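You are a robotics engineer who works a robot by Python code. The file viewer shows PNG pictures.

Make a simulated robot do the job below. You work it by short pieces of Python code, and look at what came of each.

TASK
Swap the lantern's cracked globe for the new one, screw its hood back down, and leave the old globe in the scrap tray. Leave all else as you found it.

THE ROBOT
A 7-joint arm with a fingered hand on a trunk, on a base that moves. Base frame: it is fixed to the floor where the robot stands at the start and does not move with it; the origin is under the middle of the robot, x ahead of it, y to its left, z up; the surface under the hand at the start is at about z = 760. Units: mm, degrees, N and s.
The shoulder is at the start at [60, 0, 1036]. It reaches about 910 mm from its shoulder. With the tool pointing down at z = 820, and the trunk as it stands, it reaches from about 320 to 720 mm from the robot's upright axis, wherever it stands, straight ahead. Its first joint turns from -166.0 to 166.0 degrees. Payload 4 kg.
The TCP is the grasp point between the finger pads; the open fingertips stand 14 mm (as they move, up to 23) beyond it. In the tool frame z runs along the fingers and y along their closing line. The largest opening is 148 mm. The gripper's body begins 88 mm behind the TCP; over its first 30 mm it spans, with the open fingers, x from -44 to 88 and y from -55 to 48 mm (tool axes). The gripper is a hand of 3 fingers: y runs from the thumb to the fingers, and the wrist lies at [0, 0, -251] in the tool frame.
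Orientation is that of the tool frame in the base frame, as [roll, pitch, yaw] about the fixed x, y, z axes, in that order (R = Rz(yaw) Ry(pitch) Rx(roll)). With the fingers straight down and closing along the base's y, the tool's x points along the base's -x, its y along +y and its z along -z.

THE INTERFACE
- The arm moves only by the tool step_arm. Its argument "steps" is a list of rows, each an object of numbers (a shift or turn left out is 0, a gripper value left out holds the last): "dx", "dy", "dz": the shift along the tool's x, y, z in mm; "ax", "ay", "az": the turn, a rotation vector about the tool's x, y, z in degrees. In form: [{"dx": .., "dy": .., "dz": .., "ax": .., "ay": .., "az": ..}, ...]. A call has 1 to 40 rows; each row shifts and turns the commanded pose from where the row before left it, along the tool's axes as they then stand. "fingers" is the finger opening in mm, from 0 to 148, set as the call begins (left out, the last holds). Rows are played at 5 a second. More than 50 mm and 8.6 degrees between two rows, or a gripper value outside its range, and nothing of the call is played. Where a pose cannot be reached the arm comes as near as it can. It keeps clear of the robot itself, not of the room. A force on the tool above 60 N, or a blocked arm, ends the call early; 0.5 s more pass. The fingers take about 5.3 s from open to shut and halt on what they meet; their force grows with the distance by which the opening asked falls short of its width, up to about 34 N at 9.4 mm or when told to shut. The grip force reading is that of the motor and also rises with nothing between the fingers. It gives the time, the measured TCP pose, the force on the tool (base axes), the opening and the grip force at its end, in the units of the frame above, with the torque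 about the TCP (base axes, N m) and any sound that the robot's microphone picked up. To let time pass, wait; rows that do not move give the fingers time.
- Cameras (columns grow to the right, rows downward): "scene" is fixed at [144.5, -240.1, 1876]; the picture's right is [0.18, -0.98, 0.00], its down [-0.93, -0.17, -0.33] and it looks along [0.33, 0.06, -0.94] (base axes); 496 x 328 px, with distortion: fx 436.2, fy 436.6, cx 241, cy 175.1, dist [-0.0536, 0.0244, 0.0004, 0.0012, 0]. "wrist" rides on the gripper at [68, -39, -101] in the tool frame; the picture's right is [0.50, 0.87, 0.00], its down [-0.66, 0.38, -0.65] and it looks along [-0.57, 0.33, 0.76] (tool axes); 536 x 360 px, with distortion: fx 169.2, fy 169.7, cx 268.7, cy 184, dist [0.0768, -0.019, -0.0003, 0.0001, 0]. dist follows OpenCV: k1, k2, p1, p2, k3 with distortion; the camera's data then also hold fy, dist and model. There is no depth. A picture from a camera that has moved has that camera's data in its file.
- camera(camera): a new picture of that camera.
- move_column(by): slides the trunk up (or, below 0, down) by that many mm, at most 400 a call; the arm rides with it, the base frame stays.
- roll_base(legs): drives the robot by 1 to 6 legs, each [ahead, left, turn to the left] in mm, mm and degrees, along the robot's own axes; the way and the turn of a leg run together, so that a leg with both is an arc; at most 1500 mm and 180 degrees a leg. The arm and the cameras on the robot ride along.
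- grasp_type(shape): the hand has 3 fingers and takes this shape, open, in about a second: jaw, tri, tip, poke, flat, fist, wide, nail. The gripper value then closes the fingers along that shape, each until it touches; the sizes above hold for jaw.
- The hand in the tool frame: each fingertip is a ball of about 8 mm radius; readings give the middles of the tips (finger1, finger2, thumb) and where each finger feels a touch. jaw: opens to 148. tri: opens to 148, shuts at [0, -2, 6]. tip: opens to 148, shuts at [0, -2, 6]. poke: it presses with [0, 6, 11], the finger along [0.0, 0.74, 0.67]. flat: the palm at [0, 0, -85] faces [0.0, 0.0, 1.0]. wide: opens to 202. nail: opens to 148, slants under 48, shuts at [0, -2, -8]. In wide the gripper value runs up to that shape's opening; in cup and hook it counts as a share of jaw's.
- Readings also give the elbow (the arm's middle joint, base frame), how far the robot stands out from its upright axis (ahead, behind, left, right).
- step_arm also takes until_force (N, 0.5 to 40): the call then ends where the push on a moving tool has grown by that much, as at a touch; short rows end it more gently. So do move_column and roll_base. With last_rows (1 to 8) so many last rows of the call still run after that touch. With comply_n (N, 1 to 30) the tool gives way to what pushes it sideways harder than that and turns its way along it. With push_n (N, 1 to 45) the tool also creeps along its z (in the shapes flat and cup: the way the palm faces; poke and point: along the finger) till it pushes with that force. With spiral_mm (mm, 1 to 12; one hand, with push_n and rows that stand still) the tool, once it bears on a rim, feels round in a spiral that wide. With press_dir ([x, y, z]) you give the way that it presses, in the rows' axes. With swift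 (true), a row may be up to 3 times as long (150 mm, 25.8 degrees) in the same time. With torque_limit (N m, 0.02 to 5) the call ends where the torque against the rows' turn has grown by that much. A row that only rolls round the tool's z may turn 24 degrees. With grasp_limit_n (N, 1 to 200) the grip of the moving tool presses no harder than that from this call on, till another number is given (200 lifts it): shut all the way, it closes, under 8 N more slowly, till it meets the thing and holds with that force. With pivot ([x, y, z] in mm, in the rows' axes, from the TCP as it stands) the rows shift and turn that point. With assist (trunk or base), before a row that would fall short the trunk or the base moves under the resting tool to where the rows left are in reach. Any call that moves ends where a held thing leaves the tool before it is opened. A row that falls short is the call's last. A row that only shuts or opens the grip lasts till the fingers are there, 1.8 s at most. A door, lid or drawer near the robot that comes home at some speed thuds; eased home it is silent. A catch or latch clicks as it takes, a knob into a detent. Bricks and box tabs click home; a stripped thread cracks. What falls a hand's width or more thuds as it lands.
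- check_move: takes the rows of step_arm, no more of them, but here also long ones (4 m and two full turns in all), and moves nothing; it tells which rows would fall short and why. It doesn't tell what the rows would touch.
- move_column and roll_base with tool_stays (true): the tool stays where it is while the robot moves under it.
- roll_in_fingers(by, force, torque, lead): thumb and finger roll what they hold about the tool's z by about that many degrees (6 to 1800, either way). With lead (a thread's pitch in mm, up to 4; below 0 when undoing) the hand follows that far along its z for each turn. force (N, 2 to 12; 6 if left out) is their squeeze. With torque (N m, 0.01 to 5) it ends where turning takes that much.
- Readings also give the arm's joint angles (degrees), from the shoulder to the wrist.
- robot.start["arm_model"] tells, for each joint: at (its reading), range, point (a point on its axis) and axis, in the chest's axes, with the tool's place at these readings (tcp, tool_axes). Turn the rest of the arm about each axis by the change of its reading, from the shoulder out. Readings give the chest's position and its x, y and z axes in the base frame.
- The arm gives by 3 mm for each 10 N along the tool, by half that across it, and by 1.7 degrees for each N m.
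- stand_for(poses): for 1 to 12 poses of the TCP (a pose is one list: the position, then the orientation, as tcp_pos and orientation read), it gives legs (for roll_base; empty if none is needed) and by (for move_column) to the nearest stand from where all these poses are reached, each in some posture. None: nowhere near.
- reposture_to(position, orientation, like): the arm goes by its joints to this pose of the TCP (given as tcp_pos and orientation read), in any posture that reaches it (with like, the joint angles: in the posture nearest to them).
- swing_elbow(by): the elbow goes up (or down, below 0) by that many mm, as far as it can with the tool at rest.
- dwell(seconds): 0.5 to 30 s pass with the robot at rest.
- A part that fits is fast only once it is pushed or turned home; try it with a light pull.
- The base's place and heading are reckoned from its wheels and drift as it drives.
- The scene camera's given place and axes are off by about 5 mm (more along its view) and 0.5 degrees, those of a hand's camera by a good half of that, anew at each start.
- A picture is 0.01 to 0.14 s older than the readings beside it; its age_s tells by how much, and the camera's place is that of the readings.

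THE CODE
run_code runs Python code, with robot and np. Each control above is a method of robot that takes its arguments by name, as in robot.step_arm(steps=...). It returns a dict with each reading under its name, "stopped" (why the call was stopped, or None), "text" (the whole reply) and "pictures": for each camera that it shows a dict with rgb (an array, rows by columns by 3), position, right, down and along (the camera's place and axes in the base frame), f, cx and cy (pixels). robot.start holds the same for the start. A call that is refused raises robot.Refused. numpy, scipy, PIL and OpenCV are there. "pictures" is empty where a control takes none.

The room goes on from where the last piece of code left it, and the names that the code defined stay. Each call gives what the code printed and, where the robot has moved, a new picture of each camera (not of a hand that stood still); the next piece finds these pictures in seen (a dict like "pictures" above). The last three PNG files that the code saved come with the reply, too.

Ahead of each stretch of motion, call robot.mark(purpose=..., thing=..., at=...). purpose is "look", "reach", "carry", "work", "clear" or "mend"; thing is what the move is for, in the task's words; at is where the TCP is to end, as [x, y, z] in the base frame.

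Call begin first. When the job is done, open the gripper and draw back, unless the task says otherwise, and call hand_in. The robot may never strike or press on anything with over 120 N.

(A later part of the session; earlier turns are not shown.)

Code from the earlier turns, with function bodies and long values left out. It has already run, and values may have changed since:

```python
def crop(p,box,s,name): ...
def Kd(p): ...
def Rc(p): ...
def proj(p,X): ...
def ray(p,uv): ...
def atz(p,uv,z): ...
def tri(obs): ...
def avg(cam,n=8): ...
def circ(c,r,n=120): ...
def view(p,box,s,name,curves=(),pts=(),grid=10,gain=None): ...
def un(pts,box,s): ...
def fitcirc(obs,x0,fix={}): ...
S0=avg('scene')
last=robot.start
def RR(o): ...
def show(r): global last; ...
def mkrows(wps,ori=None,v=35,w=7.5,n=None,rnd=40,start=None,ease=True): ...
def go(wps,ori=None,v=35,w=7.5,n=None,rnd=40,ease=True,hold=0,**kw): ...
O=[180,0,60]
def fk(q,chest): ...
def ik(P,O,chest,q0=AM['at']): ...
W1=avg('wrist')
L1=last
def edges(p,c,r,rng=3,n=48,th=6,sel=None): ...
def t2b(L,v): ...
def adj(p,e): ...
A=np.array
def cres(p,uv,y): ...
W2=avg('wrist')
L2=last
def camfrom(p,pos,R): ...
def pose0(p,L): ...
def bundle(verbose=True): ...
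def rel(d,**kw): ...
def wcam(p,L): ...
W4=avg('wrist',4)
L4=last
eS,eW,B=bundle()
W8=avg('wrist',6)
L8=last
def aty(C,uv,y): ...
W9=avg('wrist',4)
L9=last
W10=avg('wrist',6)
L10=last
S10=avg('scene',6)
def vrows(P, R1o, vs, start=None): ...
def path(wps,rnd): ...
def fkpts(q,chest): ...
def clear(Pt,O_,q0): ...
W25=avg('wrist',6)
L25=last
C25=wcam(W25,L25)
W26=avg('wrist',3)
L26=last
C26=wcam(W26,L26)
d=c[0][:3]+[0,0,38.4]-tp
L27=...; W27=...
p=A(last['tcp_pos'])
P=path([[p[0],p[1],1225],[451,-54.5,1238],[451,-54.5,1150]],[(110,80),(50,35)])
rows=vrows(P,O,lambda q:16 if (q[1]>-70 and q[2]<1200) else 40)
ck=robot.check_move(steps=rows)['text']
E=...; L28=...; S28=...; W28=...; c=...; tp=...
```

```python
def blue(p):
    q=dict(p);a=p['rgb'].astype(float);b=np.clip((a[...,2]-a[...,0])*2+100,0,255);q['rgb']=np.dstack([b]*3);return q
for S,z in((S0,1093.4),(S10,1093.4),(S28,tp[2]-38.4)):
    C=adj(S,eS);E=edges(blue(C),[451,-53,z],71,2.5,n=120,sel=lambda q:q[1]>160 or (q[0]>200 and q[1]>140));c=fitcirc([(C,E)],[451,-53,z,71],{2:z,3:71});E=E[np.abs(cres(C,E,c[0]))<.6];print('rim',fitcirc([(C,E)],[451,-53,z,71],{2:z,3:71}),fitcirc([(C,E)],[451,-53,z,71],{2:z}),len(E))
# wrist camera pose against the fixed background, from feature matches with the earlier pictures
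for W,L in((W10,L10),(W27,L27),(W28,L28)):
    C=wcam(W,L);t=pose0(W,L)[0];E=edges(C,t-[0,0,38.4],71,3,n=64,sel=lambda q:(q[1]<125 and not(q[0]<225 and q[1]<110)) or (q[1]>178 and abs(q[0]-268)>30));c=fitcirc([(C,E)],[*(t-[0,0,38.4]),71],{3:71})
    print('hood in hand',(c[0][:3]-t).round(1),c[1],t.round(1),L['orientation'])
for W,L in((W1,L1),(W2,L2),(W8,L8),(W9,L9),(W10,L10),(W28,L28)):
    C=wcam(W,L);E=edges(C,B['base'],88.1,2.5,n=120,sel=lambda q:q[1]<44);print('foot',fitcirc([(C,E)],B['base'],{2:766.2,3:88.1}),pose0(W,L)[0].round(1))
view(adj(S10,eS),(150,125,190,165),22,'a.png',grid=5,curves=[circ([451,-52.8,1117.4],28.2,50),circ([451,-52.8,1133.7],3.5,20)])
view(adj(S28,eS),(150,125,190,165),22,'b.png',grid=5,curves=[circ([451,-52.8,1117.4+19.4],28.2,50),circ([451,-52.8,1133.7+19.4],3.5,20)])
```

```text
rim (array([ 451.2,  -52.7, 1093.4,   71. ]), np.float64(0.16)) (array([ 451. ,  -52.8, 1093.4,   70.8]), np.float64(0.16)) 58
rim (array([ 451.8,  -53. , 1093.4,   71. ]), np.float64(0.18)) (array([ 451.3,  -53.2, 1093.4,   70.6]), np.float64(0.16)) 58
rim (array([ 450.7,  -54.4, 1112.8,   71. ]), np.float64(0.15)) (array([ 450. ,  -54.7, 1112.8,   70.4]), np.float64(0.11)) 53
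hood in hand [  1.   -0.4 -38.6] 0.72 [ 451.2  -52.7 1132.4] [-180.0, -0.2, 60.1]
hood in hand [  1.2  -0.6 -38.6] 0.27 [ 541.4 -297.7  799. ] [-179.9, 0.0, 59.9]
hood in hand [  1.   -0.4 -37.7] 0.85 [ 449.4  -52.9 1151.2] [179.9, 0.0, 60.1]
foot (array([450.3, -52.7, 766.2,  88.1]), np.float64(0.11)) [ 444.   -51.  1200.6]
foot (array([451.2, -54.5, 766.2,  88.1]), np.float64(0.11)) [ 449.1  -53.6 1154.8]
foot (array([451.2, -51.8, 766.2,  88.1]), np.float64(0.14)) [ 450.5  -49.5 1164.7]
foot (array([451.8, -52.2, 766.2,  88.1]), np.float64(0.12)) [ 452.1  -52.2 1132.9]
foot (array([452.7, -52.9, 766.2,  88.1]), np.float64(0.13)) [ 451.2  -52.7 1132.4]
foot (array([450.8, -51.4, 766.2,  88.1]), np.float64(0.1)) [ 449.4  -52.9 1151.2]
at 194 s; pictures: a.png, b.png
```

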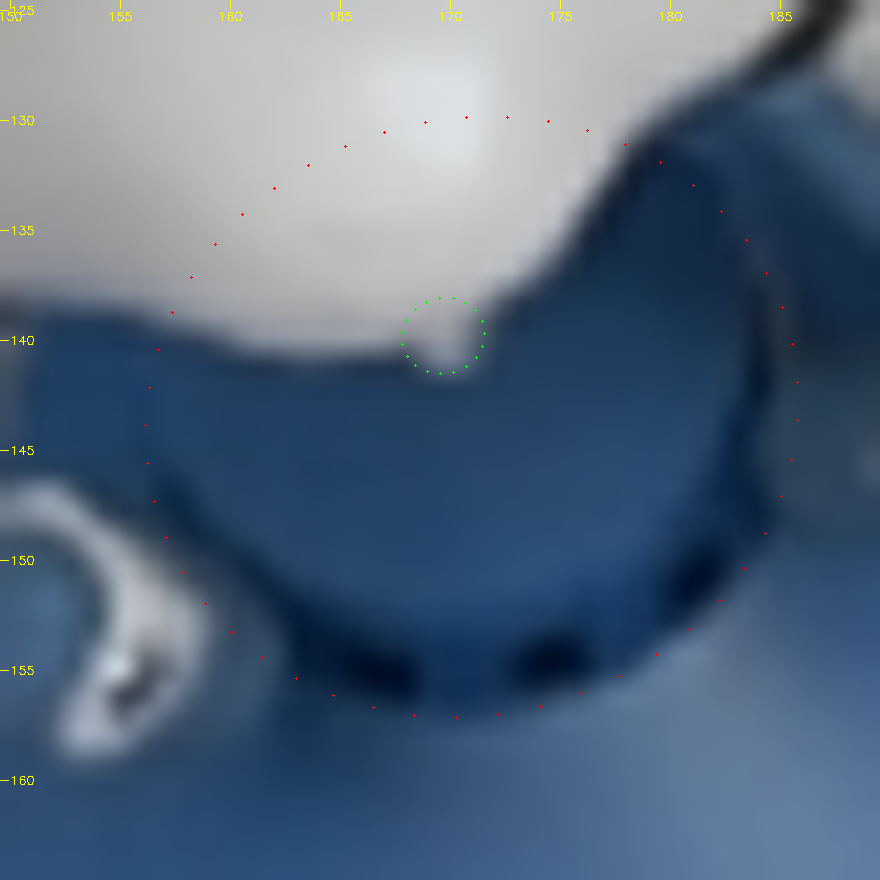

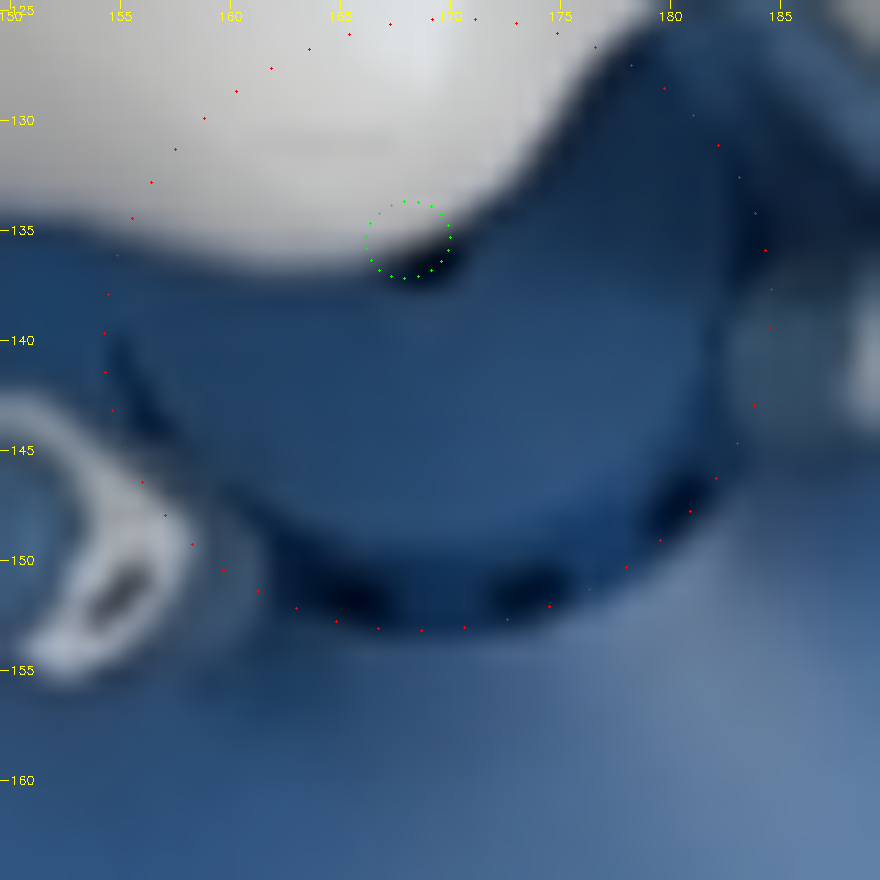

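```python
def brow(d,**k):
    t=RR(last['orientation']).inv().apply(d);return dict(dx=float(t[0]),dy=float(t[1]),dz=float(t[2]),**k)
rows=[brow([.6,.8,-2.5]),brow([.4,.5,-2.5])]+[brow([0,0,-1.5])]*12
show(robot.step_arm(steps=rows,until_force=3))
W29=avg('wrist',6);L29=last;C29=wcam(W29,L29);S29=avg('scene',8)
view(C29,(195,105,345,225),8,'b.png',grid=5)
```

```text
time: 197.3 | tcp_pos: [450.5, -52.1, 1131.7] | orientation: [179.9, 0.0, 60.1] | wrist_force: [0.1, -0.2, 0.0] | torque: [0.0, 0.02, -0.02] | width: 48.5 | gripper_force: 14.9 | fingertips: [[27.7, 16.5, 4.9], [-28.9, 16.6, 6.4], [1.1, -31.2, 5.4]] | touch: [[23.7, 13.8, 6.2], [-24.4, 14.0, 6.2], [-0.7, -25.6, 6.6]] | joint angles: [-17.0, 6.5, -26.7, 98.1, 2.9, 76.0, 19.8] | joints allow a turn about the tool's z of: [150.0, -190.0] | trunk travel left (down, up): [-529.0, 61.0] | stopped in row 13: the force on the tool changed by as much as was asked; the commanded pose now lies on the row's line, as far along as the tool got
at 197 s; pictures: scene, wrist, b.png
```

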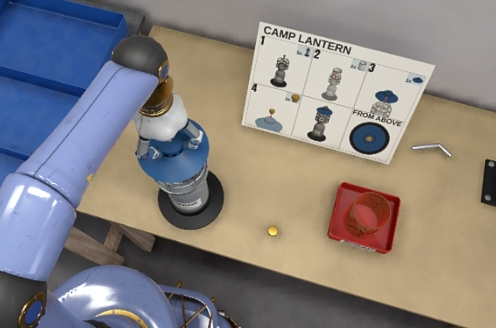

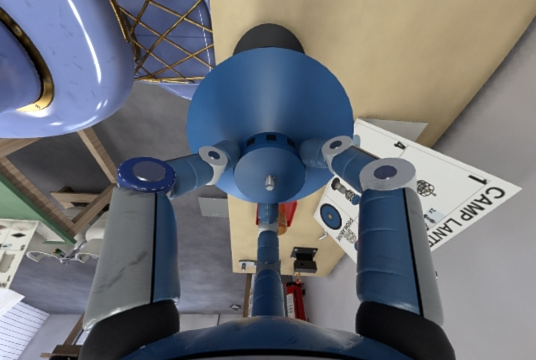

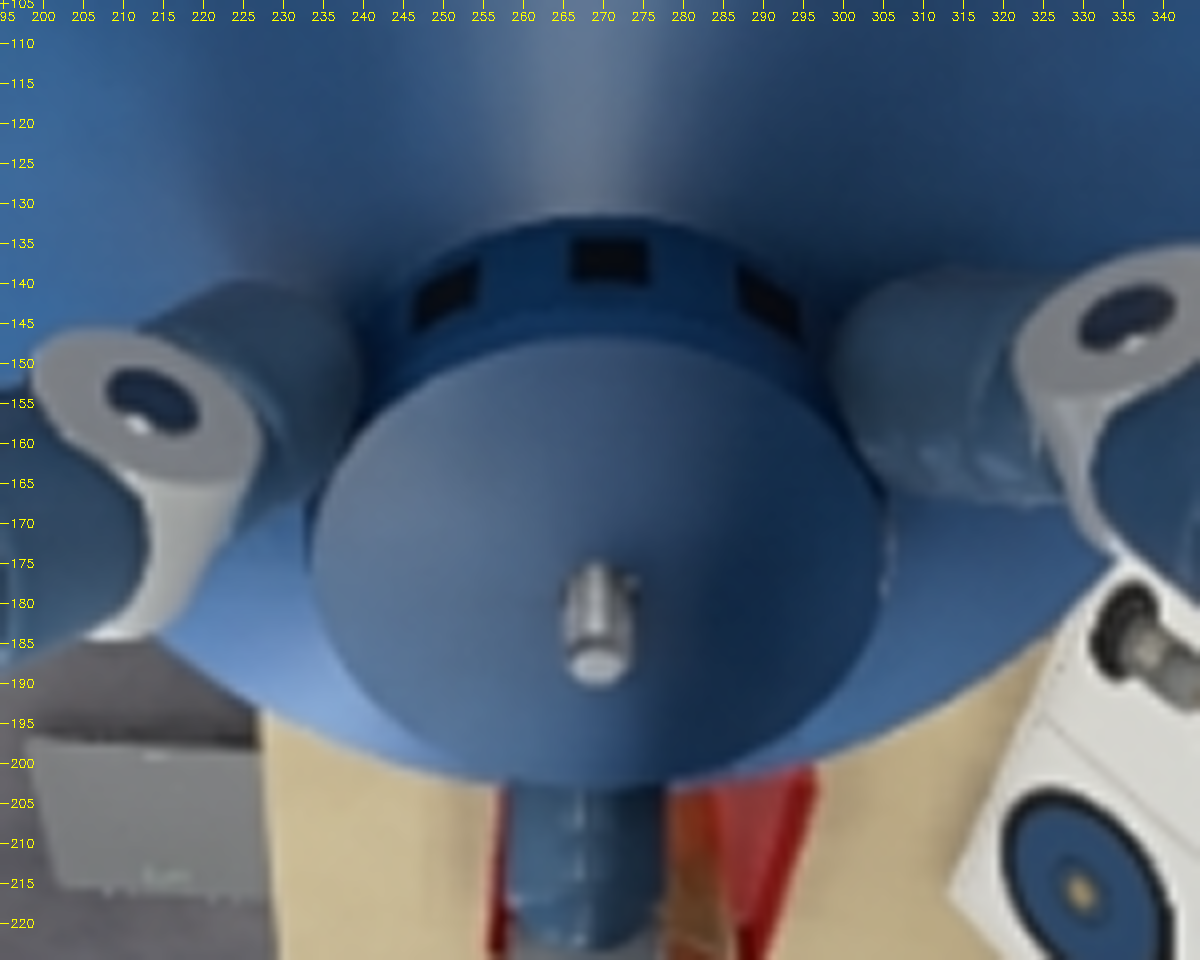

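```python
ON=[180,0,150]
print(clear([400,-280,780],ON,last['joint angles']))
robot.mark(purpose='clear',thing="hood",at=[451,-53,1190])
show(robot.step_arm(steps=[{'dz':0}],fingers=68))
W30=avg('wrist',4);L30=last
p=A(last['tcp_pos'])
robot.mark(purpose='reach',thing="hood's nut",at=[400,-280.5,780])
P=path([[p[0],p[1],1215],[400,-279,1200],[400,-279,830]],[(45,60),(90,130)])
rows=vrows(P,ON,lambda q:42)
ck=robot.check_move(steps=rows)['text'];print(ck)
if ck.startswith('every'):
    show(robot.step_arm(steps=rows));print(last['elbow'])
    W31=avg('wrist',6);L31=last;C31=wcam(W31,L31);tp=pose0(W31,L31)[0];S31=avg('scene',8)
    view(C31,(235,110,305,170),14,'b.png',grid=5,curves=[circ([400.2,-280.3,781],12.8,36)])
    view(W30,(215,125,325,215),8,'a.png',grid=5)
```

```text
(array([  18.,   49.,  -27.,  109.,   40.,   32., -132.]), np.float64(0.0), np.float64(138.0), np.float64(155.0))
time: 198.6 | tcp_pos: [450.5, -51.9, 1131.6] | orientation: [179.9, 0.0, 60.1] | wrist_force: [0.7, 0.8, 0.5] | mean force: [0.0, -0.15, 0.25] | torque: [-0.03, -0.01, -0.03] | width: 67.8 | gripper_force: 0.1 | fingertips: [[35.8, 20.4, 5.9], [-36.3, 21.0, 5.9], [0.2, -42.0, 6.1]] | joint angles: [-17.0, 6.5, -26.7, 98.1, 2.9, 76.0, 19.8] | joints allow a turn about the tool's z of: [150.0, -190.0] | trunk travel left (down, up): [-529.0, 61.0]
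every row is in reach
fingertips at the last pose, as now bent (base frame): [[380.0, -244.0, 824.0], [442.0, -280.0, 824.0], [380.0, -317.0, 824.0]]
time: 202.9 | tcp_pos: [400.0, -278.6, 828.2] | orientation: [179.9, 0.1, 150.2] | wrist_force: [-0.2, -0.3, -0.3] | torque: [0.0, 0.0, 0.0] | width: 67.9 | gripper_force: 0.0 | fingertips: [[35.8, 20.4, 5.9], [-36.3, 21.0, 5.9], [0.2, -42.0, 6.1]] | joint angles: [27.1, 39.4, -15.4, 109.6, 18.0, 33.3, -114.6] | joints allow a turn about the tool's z of: [320.0, -120.0] | trunk travel left (down, up): [-529.0, 61.0]
[268.9, -118.0, 1329.9]
at 203 s; pictures: scene, wrist, b.png, a.png
```

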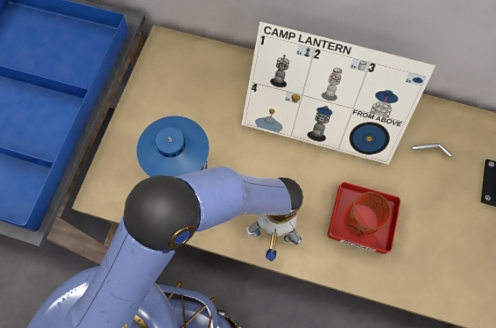

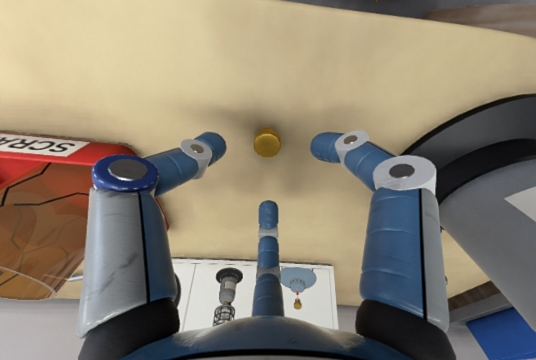

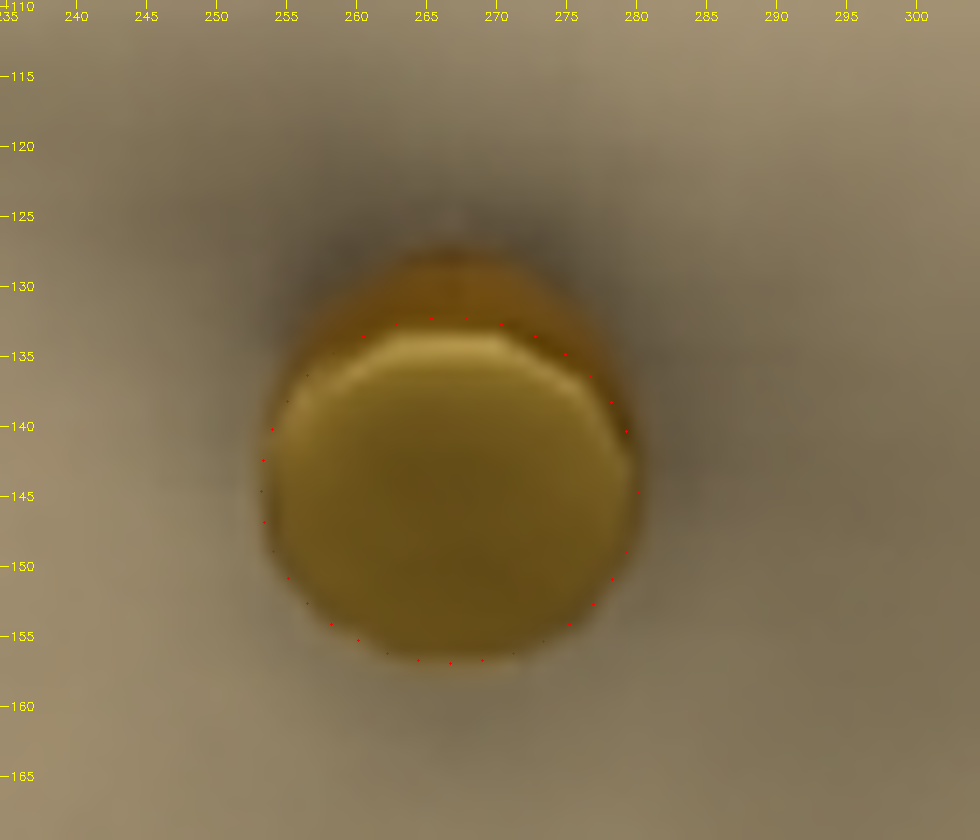

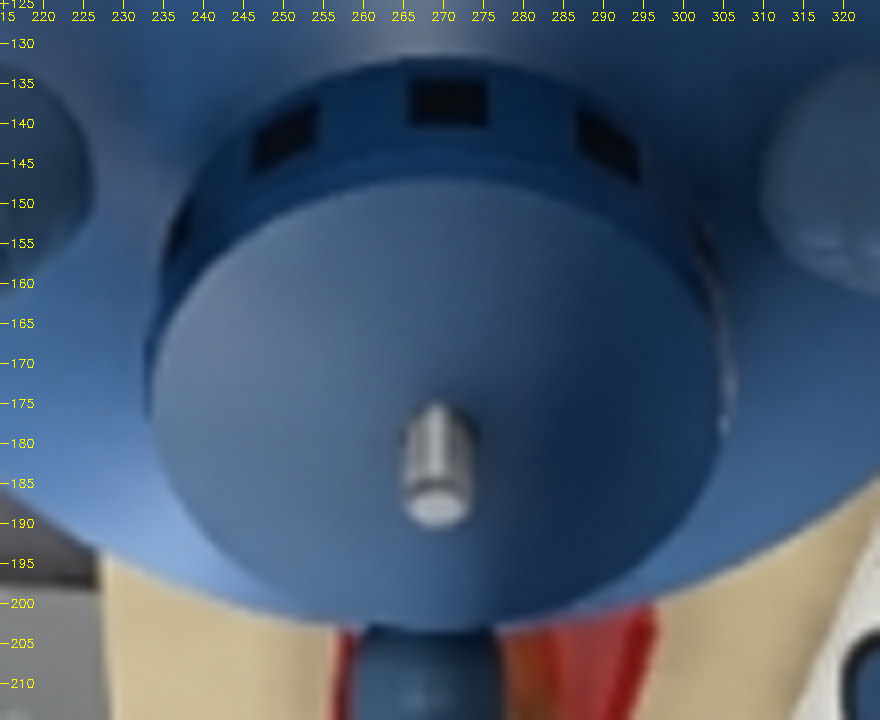

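```python
d=A([400.5,-280.3,780.6])-tp;print(d)
go([A(last['tcp_pos'])+d],ON,v=14,fingers=36)
W32=avg('wrist',4);L32=last;C32=wcam(W32,L32);tp=pose0(W32,L32)[0];print(tp)
view(C32,(205,110,335,220),7,'b.png',grid=5)
```

```text
[  0.81026124  -1.38718728 -48.54379065]
time: 204.5 | tcp_pos: [401.7, -282.2, 780.0] | orientation: [-179.7, 0.1, 149.9] | wrist_force: [0.6, -0.4, -0.3] | torque: [0.01, 0.01, -0.02] | width: 36.3 | gripper_force: 0.1 | fingertips: [[21.6, 13.6, 5.9], [-21.7, 13.0, 5.8], [0.0, -25.5, 5.9]] | joint angles: [28.2, 46.4, -14.1, 108.1, 21.7, 27.9, -117.3] | joints allow a turn about the tool's z of: [320.0, -120.0] | trunk travel left (down, up): [-529.0, 61.0]
[ 400.81345481 -282.72439889  780.70722379]
at 205 s; pictures: scene, wrist, b.png
```

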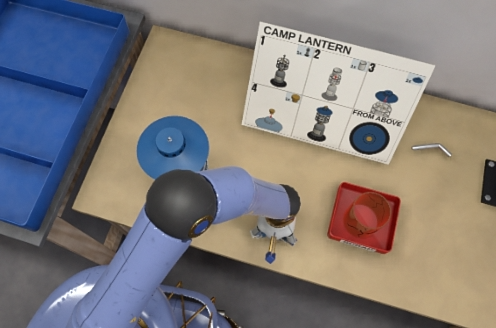

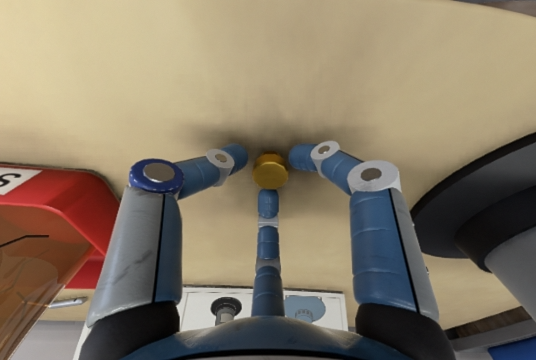

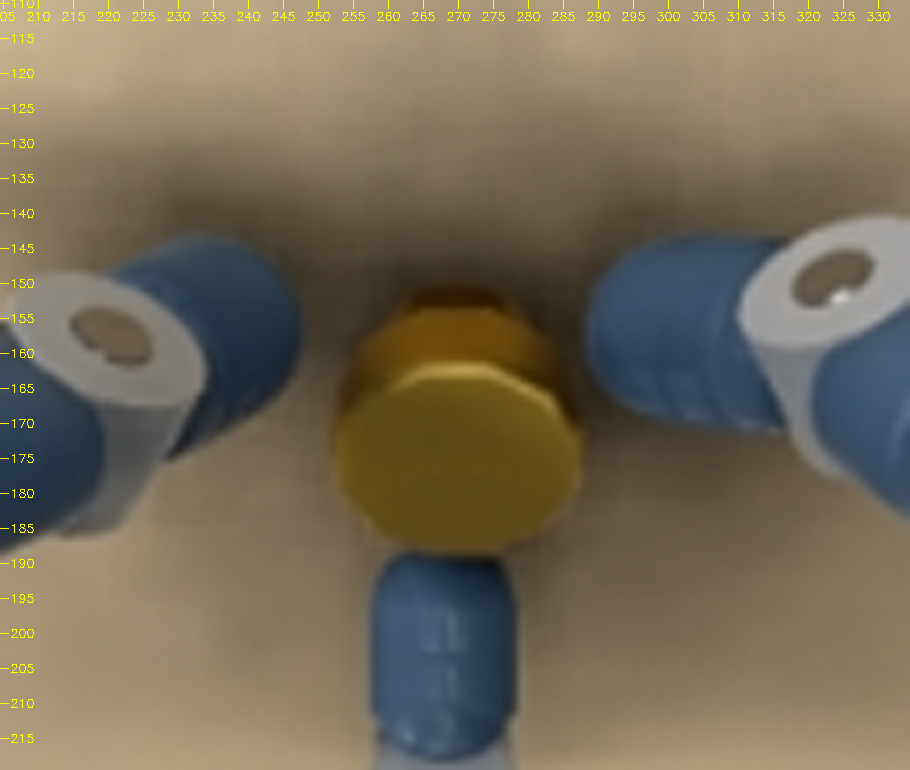

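```python
show(robot.step_arm(steps=[brow([0,1.1,0])]+[{'dz':0}]*3,fingers=0,grasp_limit_n=12))
W33=avg('wrist',4);L33=last
view(W33,(205,110,335,220),7,'b.png',grid=5)
```

```text
time: 205.8 | tcp_pos: [401.2, -279.9, 780.3] | orientation: [-179.7, 0.1, 149.9] | wrist_force: [-0.1, -0.1, -1.4] | mean force: [-0.11, 0.06, 0.58] | torque: [-0.03, 0.02, 0.0] | width: 22.7 | gripper_force: 8.7 | fingertips: [[16.3, 9.5, 6.0], [-17.0, 9.0, 6.5], [0.2, -19.1, 6.2]] | touch: [[11.9, 5.6, 7.9], [-11.5, 5.6, 5.6], [-0.2, -13.7, 7.0]] | joint angles: [28.1, 46.2, -14.1, 108.3, 21.6, 27.9, -117.2] | joints allow a turn about the tool's z of: [320.0, -120.0] | trunk travel left (down, up): [-529.0, 61.0]
at 206 s; pictures: scene, wrist, b.png
```

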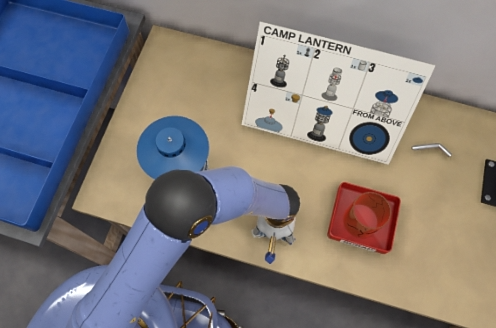

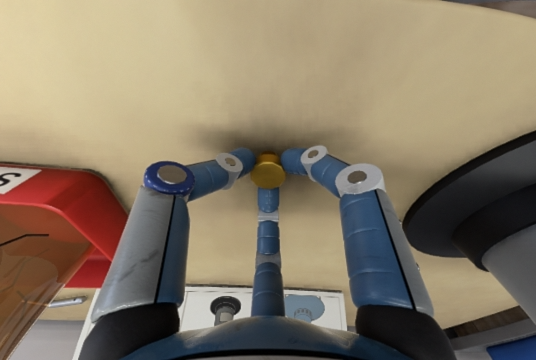

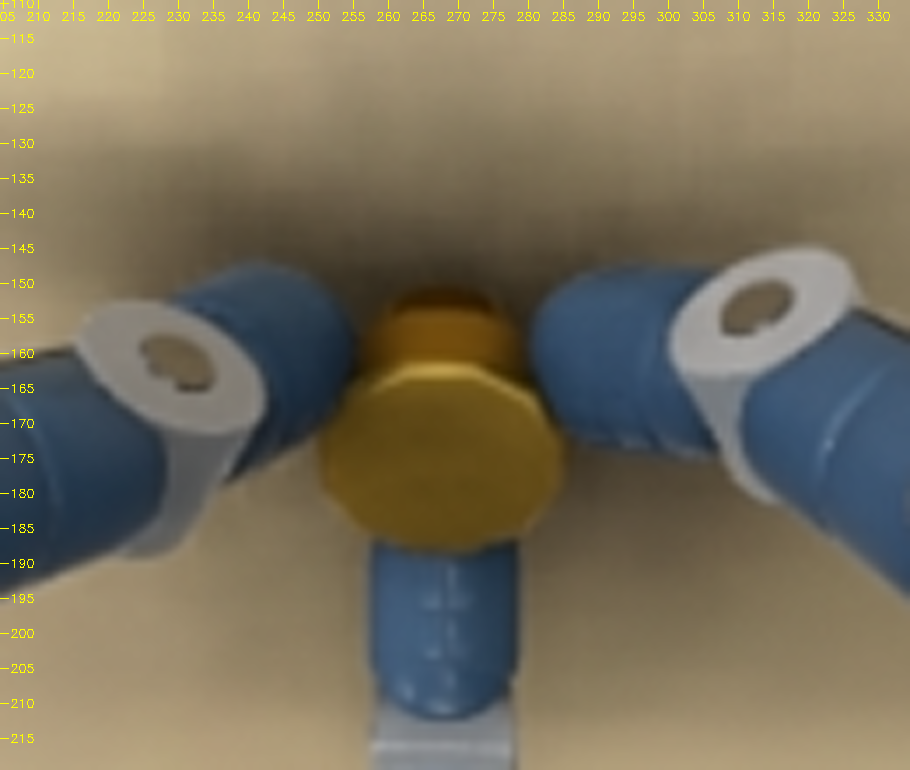

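```python
OS=[180,0,-130]
p=A(last['tcp_pos'])
robot.mark(purpose='carry',thing="hood's nut",at=[451,-52.8,1160])
P=path([[p[0],p[1],1215],[451,-54,1225],[451,-54,1184]],[(120,90),(50,35)])
rows=vrows(P,OS,lambda q:40)
ck=robot.check_move(steps=rows)['text'];print(ck)
if ck.startswith('every'):
    show(robot.step_arm(steps=rows))
    W34=avg('wrist',8);L34=last;C34=wcam(W34,L34);tp=pose0(W34,L34)[0];S34=avg('scene',8);print(tp)
    view(C34,(225,95,315,200),11,'b.png',grid=5,curves=[circ([451,-52.8,1133.7],26,50),circ([451,-52.8,1143],2.5,12)])
```

```text
every row is in reach
fingertips at the last pose, as now bent (base frame): [[433.0, -61.0, 1180.0], [454.0, -37.0, 1180.0], [465.0, -67.0, 1180.0]]
time: 210.5 | tcp_pos: [451.0, -54.9, 1185.2] | orientation: [179.8, 0.1, -129.8] | wrist_force: [0.3, 0.3, -0.1] | torque: [0.02, -0.01, -0.01] | width: 22.1 | gripper_force: 8.1 | fingertips: [[16.3, 9.5, 6.0], [-17.0, 9.0, 6.5], [0.2, -19.1, 6.2]] | touch: [[11.1, 7.0, 6.1], [-10.7, 6.9, 6.0], [0.4, -14.4, 5.3]] | joint angles: [12.2, 5.8, 4.4, 88.8, -0.3, 85.7, -148.0] | joints allow a turn about the tool's z of: [320.0, -20.0] | trunk travel left (down, up): [-529.0, 61.0]
[ 451.43792767  -55.61986041 1186.07831694]
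at 210 s; pictures: scene, wrist, b.png
```

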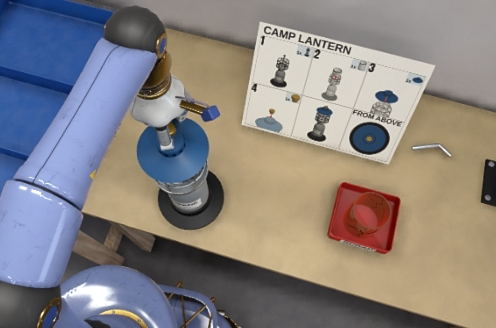

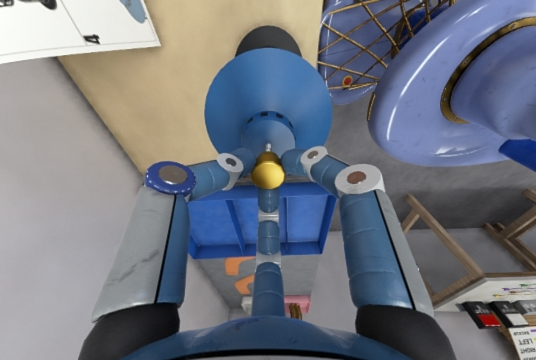

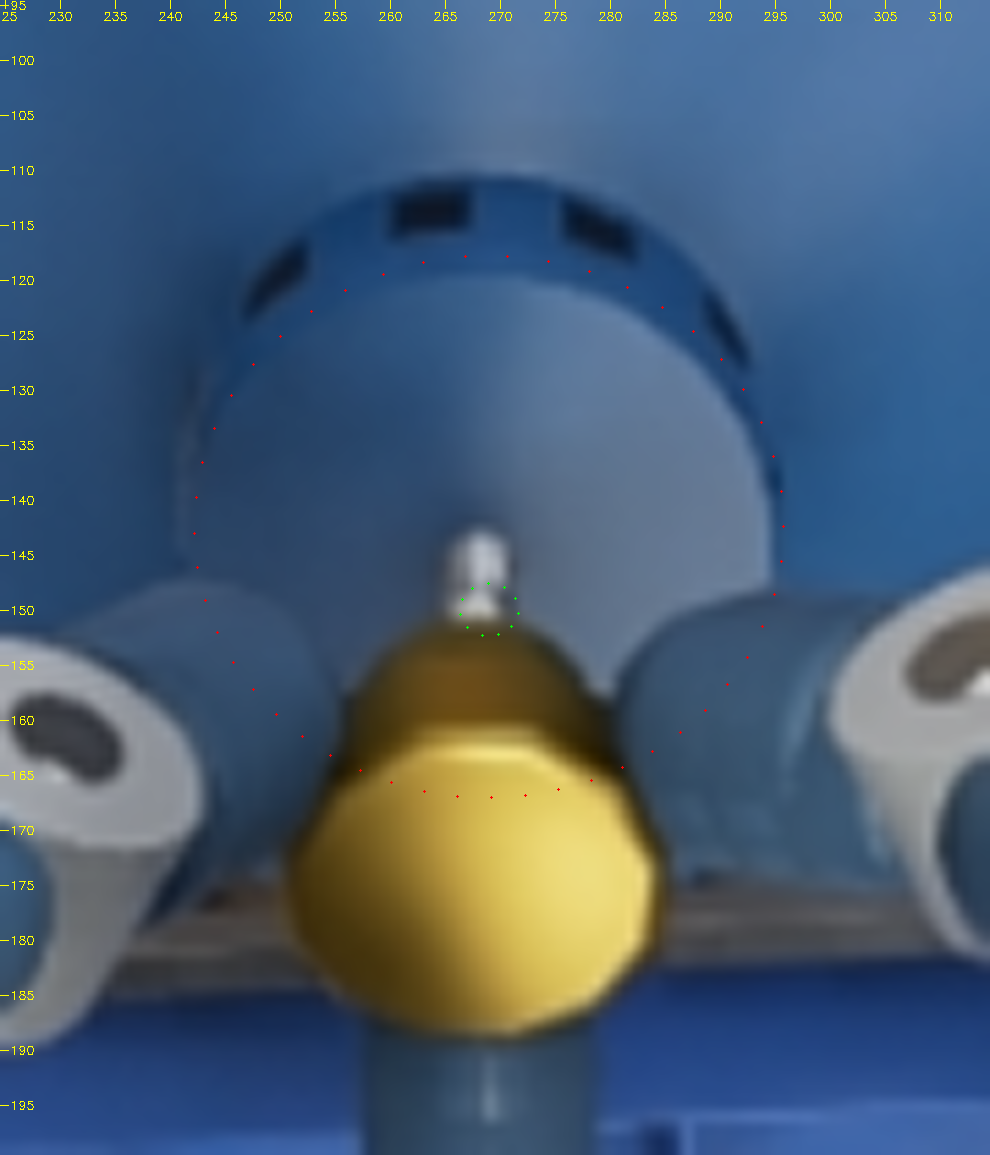

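```python
def hoodnut(W,L,show_=False):
    C=wcam(W,L);t=pose0(W,L)[0]
    E=edges(blue(C),B['rim'],71,4,n=90,sel=lambda q:q[1]<143 and (q[0]<305 or q[1]>112));c=fitcirc([(C,E)],B['rim'],{3:71});E=E[np.abs(cres(C,E,c[0]))<.8];rim=fitcirc([(C,E)],B['rim'],{3:71,2:1093.4})
    E2=edges(C,[*rim[0][:2],1117.4],28.2,1.8,n=60,th=3,sel=lambda q:q[1]<proj(C,[[*rim[0][:2],1117.4]])[0][1]-8);cb=fitcirc([(C,E2)],B['capb'],{2:1117.4,3:28.2})
    E3=edges(C,t+[0,0,.5],12.8,2.5,n=36,th=8);nt=fitcirc([(C,E3)],[*t,12.8],{2:t[2]+.5})
    print('tcp',t.round(1),'rim',rim,'capb',cb,'nut',nt)
    return C,np.r_[E,E2,E3]
C,E=hoodnut(W4,L4);view(C,(190,35,350,200),6,'a.png',pts=E)
C,E=hoodnut(W34,L34);view(C,(190,35,350,200),6,'b.png',pts=E)
u=np.r_[(tp-C34['position'])[:2],0];u/=np.linalg.norm(u)
print('stud',atz(C34,(268.1,142.5),1133.7)+3*u,'foot',atz(C34,(267.6,150.6),tp[2]-20.6)+8.8*u)
t4=pose0(W4,L4)[0];C4=wcam(W4,L4);print('foot then',atz(C4,(268.2,151.2),t4[2]-20.3)+8.8*u)
```

```text
tcp [ 451.5  -51.5 1163.3] rim (array([ 451.3,  -53. , 1093.4,   71. ]), np.float64(0.15)) capb (array([ 451.3,  -52.7, 1117.4,   28.2]), np.float64(0.56)) nut (array([ 451.5,  -51.2, 1163.8,   12.3]), np.float64(0.42))
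tcp [ 451.4  -55.6 1186.1] rim (array([ 452.1,  -51.6, 1093.4,   71. ]), np.float64(0.15)) capb (array([ 452.2,  -51.3, 1117.4,   28.2]), np.float64(0.49)) nut (array([ 451.7,  -56.3, 1186.6,   12.2]), np.float64(0.48))
stud [[ 451.8926776   -52.70721264 1133.7       ]] foot [[ 451.61421029  -56.44376329 1165.47831694]]
foot then [[ 451.2790627   -51.93696522 1143.01889896]]
at 210 s; pictures: a.png, b.png
```

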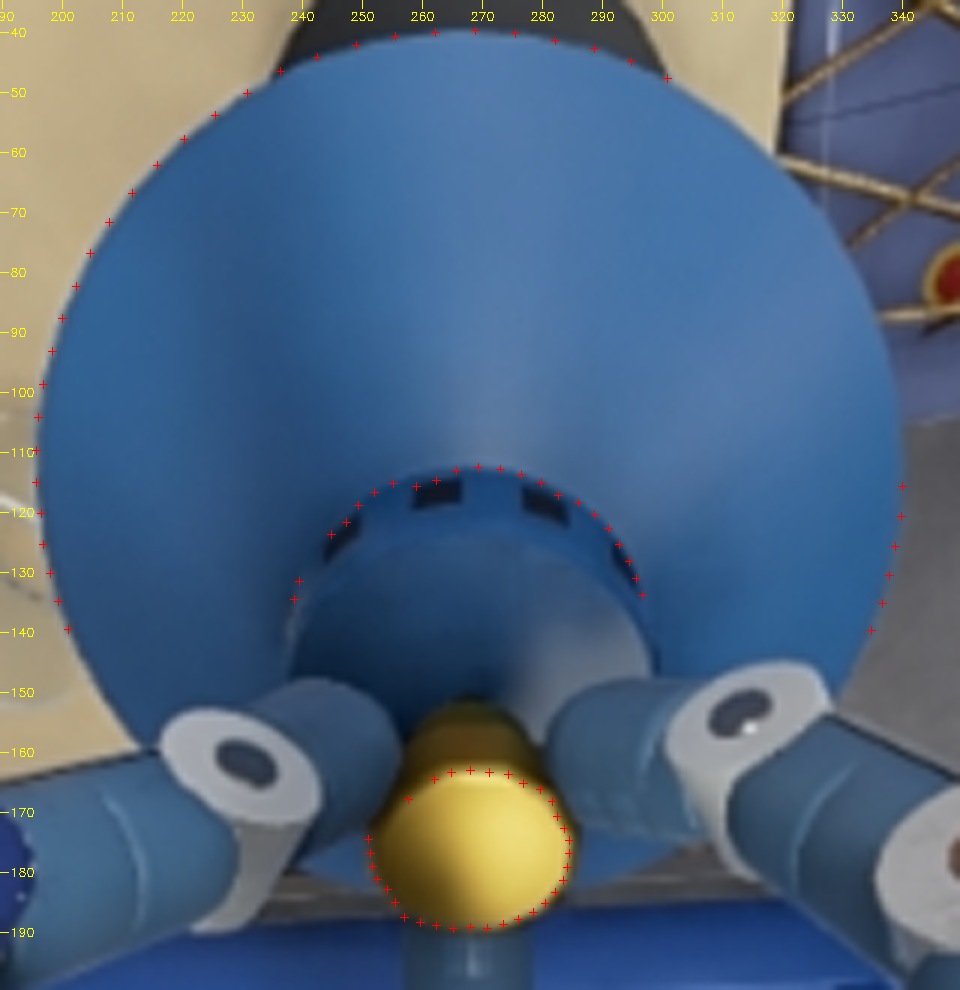

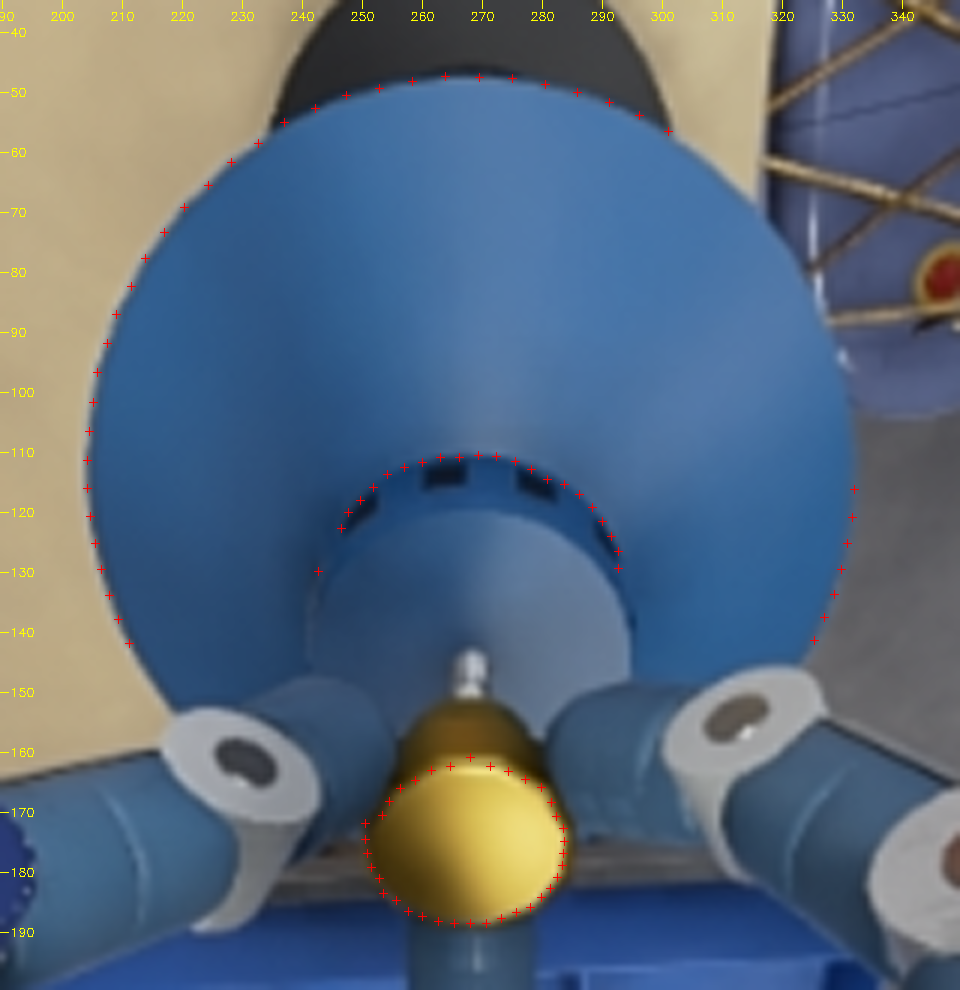

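```python
go([A(last['tcp_pos'])+[.4,4.5,-19]],OS,v=10)
W35=avg('wrist',6);L35=last
C,E=hoodnut(W35,L35);view(C,(225,95,315,200),9,'b.png',grid=5)
```

```text
time: 211.3 | tcp_pos: [451.3, -51.1, 1167.3] | orientation: [-179.7, -0.1, -130.3] | wrist_force: [0.2, -0.4, -0.3] | torque: [0.03, -0.02, -0.03] | width: 22.1 | gripper_force: 8.4 | fingertips: [[16.3, 9.5, 6.0], [-15.2, 8.9, 6.0], [0.2, -19.1, 6.2]] | touch: [[11.3, 7.1, 7.0], [-11.6, 5.8, 6.0], [0.0, -13.4, 5.9]] | joint angles: [11.7, 5.4, 4.7, 92.5, -0.6, 81.9, -146.6] | joints allow a turn about the tool's z of: [320.0, -20.0] | trunk travel left (down, up): [-529.0, 61.0]
tcp [ 451.2  -51.3 1167.2] rim (array([ 451.1,  -52. , 1093.4,   71. ]), np.float64(0.14)) capb (array([ 451.4,  -51.8, 1117.4,   28.2]), np.float64(0.51)) nut (array([ 451.4,  -52.3, 1167.7,   12.2]), np.float64(0.67))
at 211 s; pictures: scene, wrist, b.png
```

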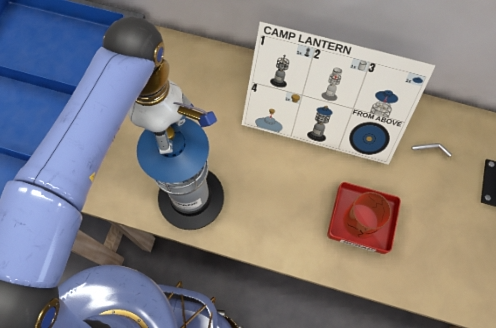

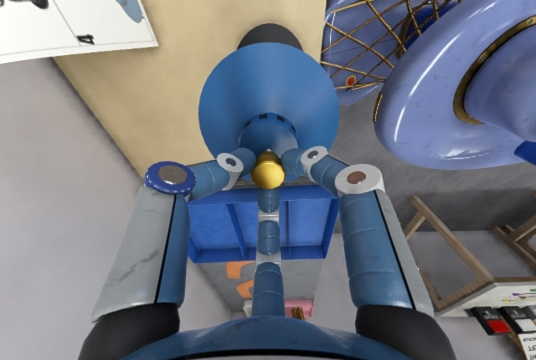

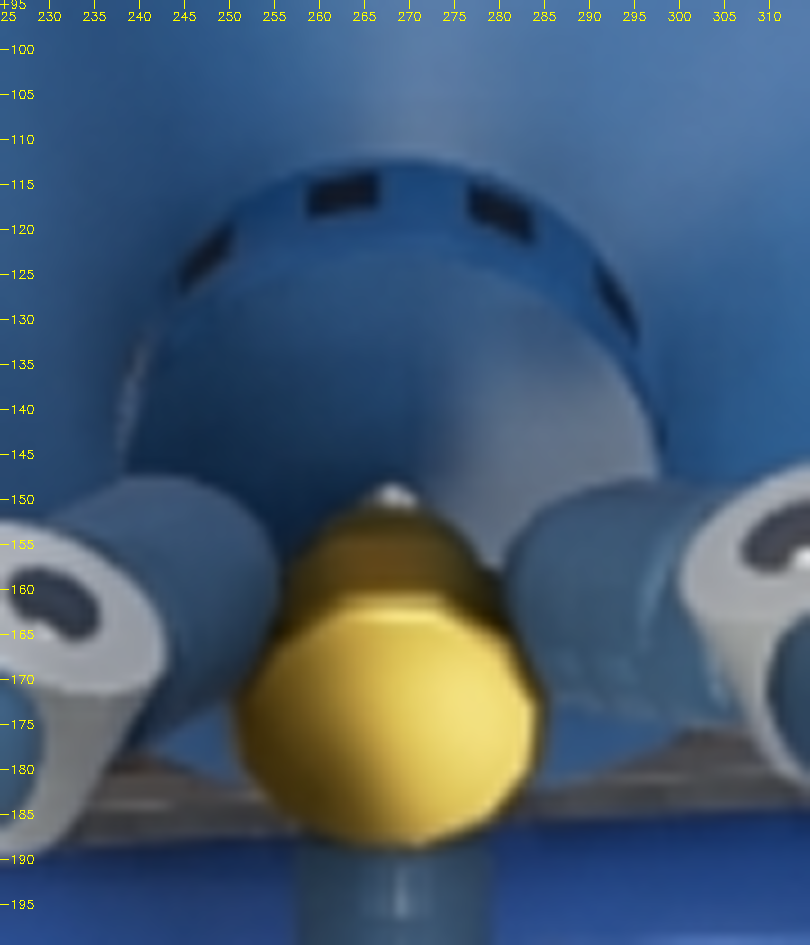

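```python
show(robot.step_arm(steps=[brow([0,0,-1])]*12,until_force=2.5))
W36=avg('wrist',6);L36=last
C,E=hoodnut(W36,L36);view(C,(225,95,315,200),9,'b.png',grid=5)
```

```text
time: 213.6 | tcp_pos: [451.2, -50.7, 1158.9] | orientation: [-179.8, -0.2, -130.2] | wrist_force: [-1.0, 0.0, -1.3] | torque: [-0.04, 0.01, -0.03] | width: 22.3 | gripper_force: 8.0 | fingertips: [[16.3, 9.5, 6.0], [-15.2, 8.9, 6.0], [0.2, -19.1, 6.2]] | touch: [[12.2, 5.7, 6.9], [-11.0, 6.2, 6.3], [-0.2, -14.1, 5.4]] | joint angles: [11.7, 5.6, 4.7, 93.8, -0.6, 80.6, -146.8] | joints allow a turn about the tool's z of: [320.0, -20.0] | trunk travel left (down, up): [-529.0, 61.0] | stopped in row 9: the force on the tool changed by as much as was asked; the commanded pose now lies on the row's line, as far along as the tool got
tcp [ 450.6  -51.8 1158.6] rim (array([ 450.5,  -52.2, 1093.4,   71. ]), np.float64(0.12)) capb (array([ 450.7,  -51.9, 1117.4,   28.2]), np.float64(0.62)) nut (array([ 450.8,  -53.1, 1159.1,   12.1]), np.float64(0.53))
at 214 s; pictures: scene, wrist, b.png
```

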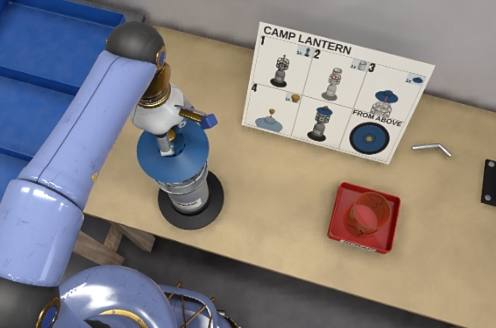

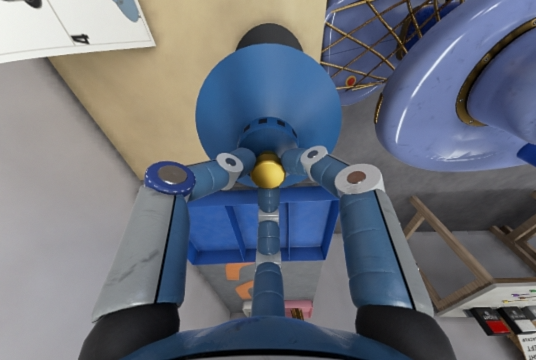

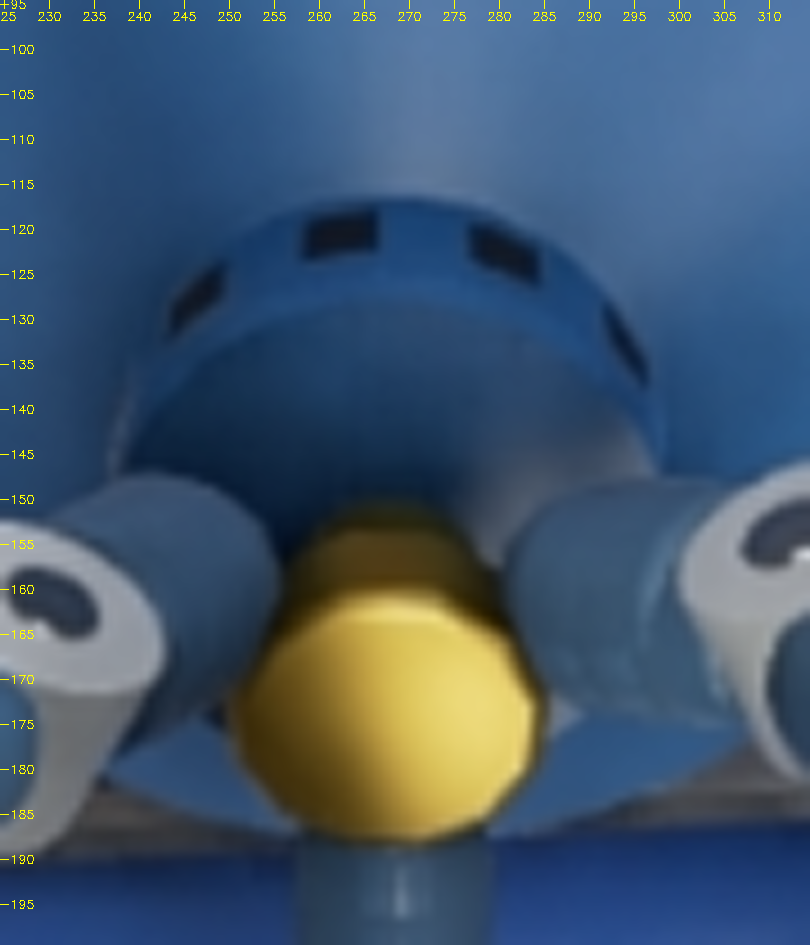

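```python
robot.mark(purpose='work',thing="hood's nut",at=[451,-52.5,1154.5])
show(robot.step_arm(steps=[{'az':10}]+[{'az':20}]*14+[{'az':10}],push_n=3,torque_limit=0.2))
W37=avg('wrist',6);L37=last
C,E=hoodnut(W37,L37);view(C,(225,95,315,200),9,'b.png',grid=5)
```

```text
time: 217.3 | tcp_pos: [450.6, -51.6, 1156.5] | orientation: [-180.0, -0.1, -70.5] | wrist_force: [0.2, -1.8, 3.1] | torque: [-0.03, 0.03, 0.06] | width: 22.4 | gripper_force: 11.7 | fingertips: [[16.3, 9.5, 6.0], [-14.1, 10.0, 4.4], [0.0, -18.3, 4.6]] | touch: [[11.9, 6.7, 5.8], [-10.5, 6.4, 6.2], [0.0, -12.5, 5.7]] | joint angles: [-2.4, 5.6, -10.7, 94.1, 0.9, 80.3, 152.1] | joints allow a turn about the tool's z of: [20.0, -320.0] | trunk travel left (down, up): [-529.0, 61.0]
tcp [ 450.7  -51.6 1157.1] rim (array([ 451.3,  -52.1, 1093.4,   71. ]), np.float64(0.15)) capb (array([ 451.3,  -51.8, 1117.4,   28.2]), np.float64(0.59)) nut (array([ 450.5,  -52.6, 1157.6,   12.3]), np.float64(0.25))
at 217 s; pictures: scene, wrist, b.png
```

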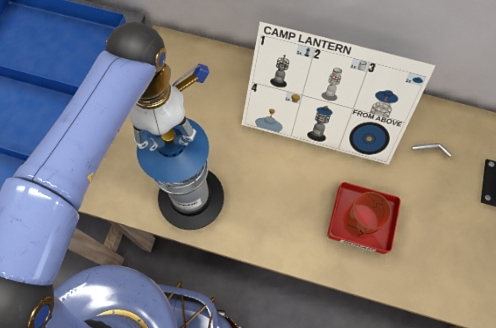

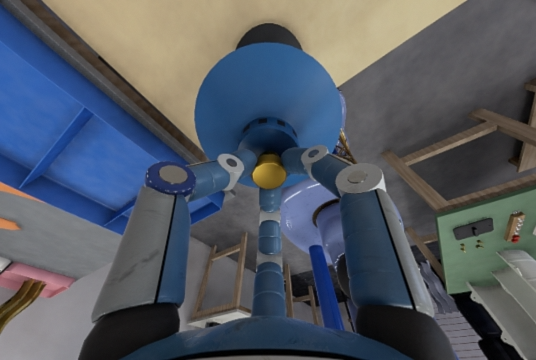

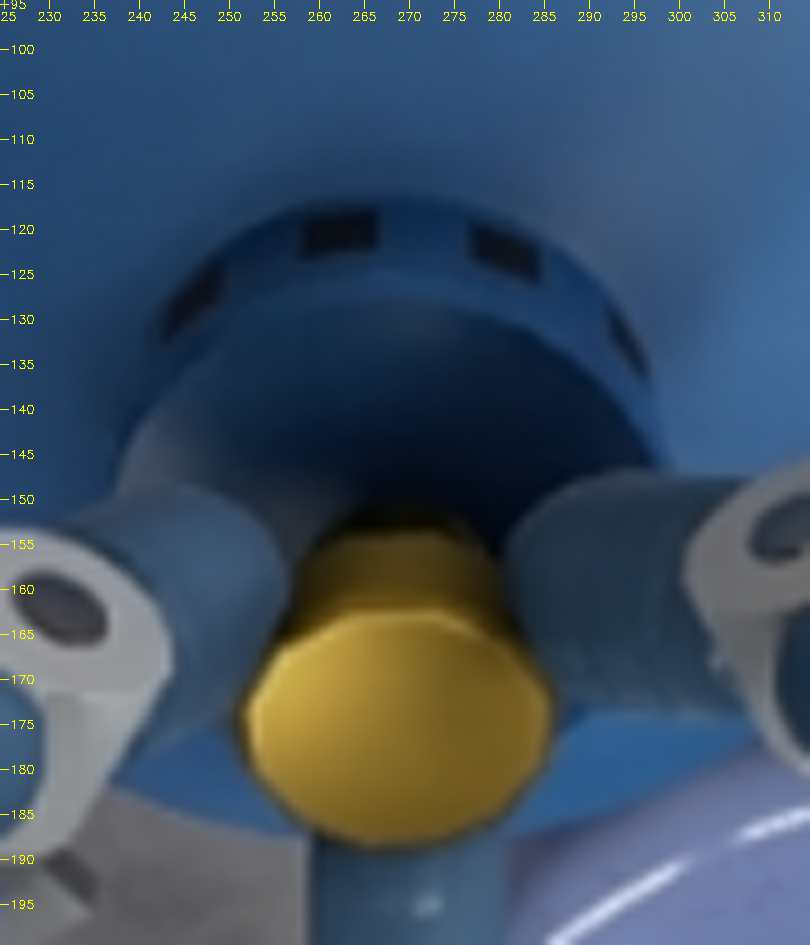

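```python
def stroke(ang=300,step=20,tl=0.2,grip=12,back=None):
    back=ang if back is None else back
    n=int(np.ceil(back/23.5))
    r=robot.step_arm(steps=[{'dz':0},{'dz':0}]+[{'az':-back/n}]*n,fingers=34)
    print('open',r['tcp_pos'],r['orientation'],r['width'],r['stopped'])
    r=robot.step_arm(steps=[{'dz':0}],fingers=0,grasp_limit_n=grip)
    print('shut',r['tcp_pos'],r['width'],r['gripper_force'],r['wrist_force'],r.get('touch'))
    n=int(np.ceil(ang/step))
    return show(robot.step_arm(steps=[{'az':ang/n}]*n,push_n=2,torque_limit=tl))
r=stroke()
W38=avg('wrist',4);L38=last
C,E=hoodnut(W38,L38);view(C,(225,95,315,200),8,'b.png',grid=5)
```

```text
open [451.9, -50.9, 1155.4] [180.0, 0.0, -130.2] 34.8 None
shut [452.0, -50.7, 1155.2] 23.9 8.2 [1.4, 0.3, -1.0] [[12.6, 5.6, 6.5], [-9.6, 6.0, 5.6], [1.5, -14.6, 6.2]]
time: 226.2 | tcp_pos: [451.1, -50.7, 1155.1] | orientation: [179.7, -0.2, -70.2] | wrist_force: [-2.0, -2.1, 0.5] | torque: [-0.05, 0.04, 0.0] | width: 24.8 | gripper_force: 11.7 | fingertips: [[16.7, 10.9, 4.3], [-13.3, 9.2, 5.0], [0.4, -18.5, 4.9]] | touch: [[13.3, 7.1, 5.6], [-8.6, 7.0, 5.0], [1.0, -14.7, 5.0]] | joint angles: [-2.9, 5.6, -10.9, 94.6, 0.7, 79.9, 152.0] | joints allow a turn about the tool's z of: [20.0, -320.0] | trunk travel left (down, up): [-529.0, 61.0]
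tcp [ 451.1  -51.5 1155.2] rim (array([ 451.9,  -52.5, 1093.4,   71. ]), np.float64(0.45)) capb (array([ 451.8,  -52. , 1117.4,   28.2]), np.float64(0.66)) nut (array([ 450.3,  -51.9, 1155.7,   12.7]), np.float64(0.35))
at 226 s; pictures: scene, wrist, b.png
```

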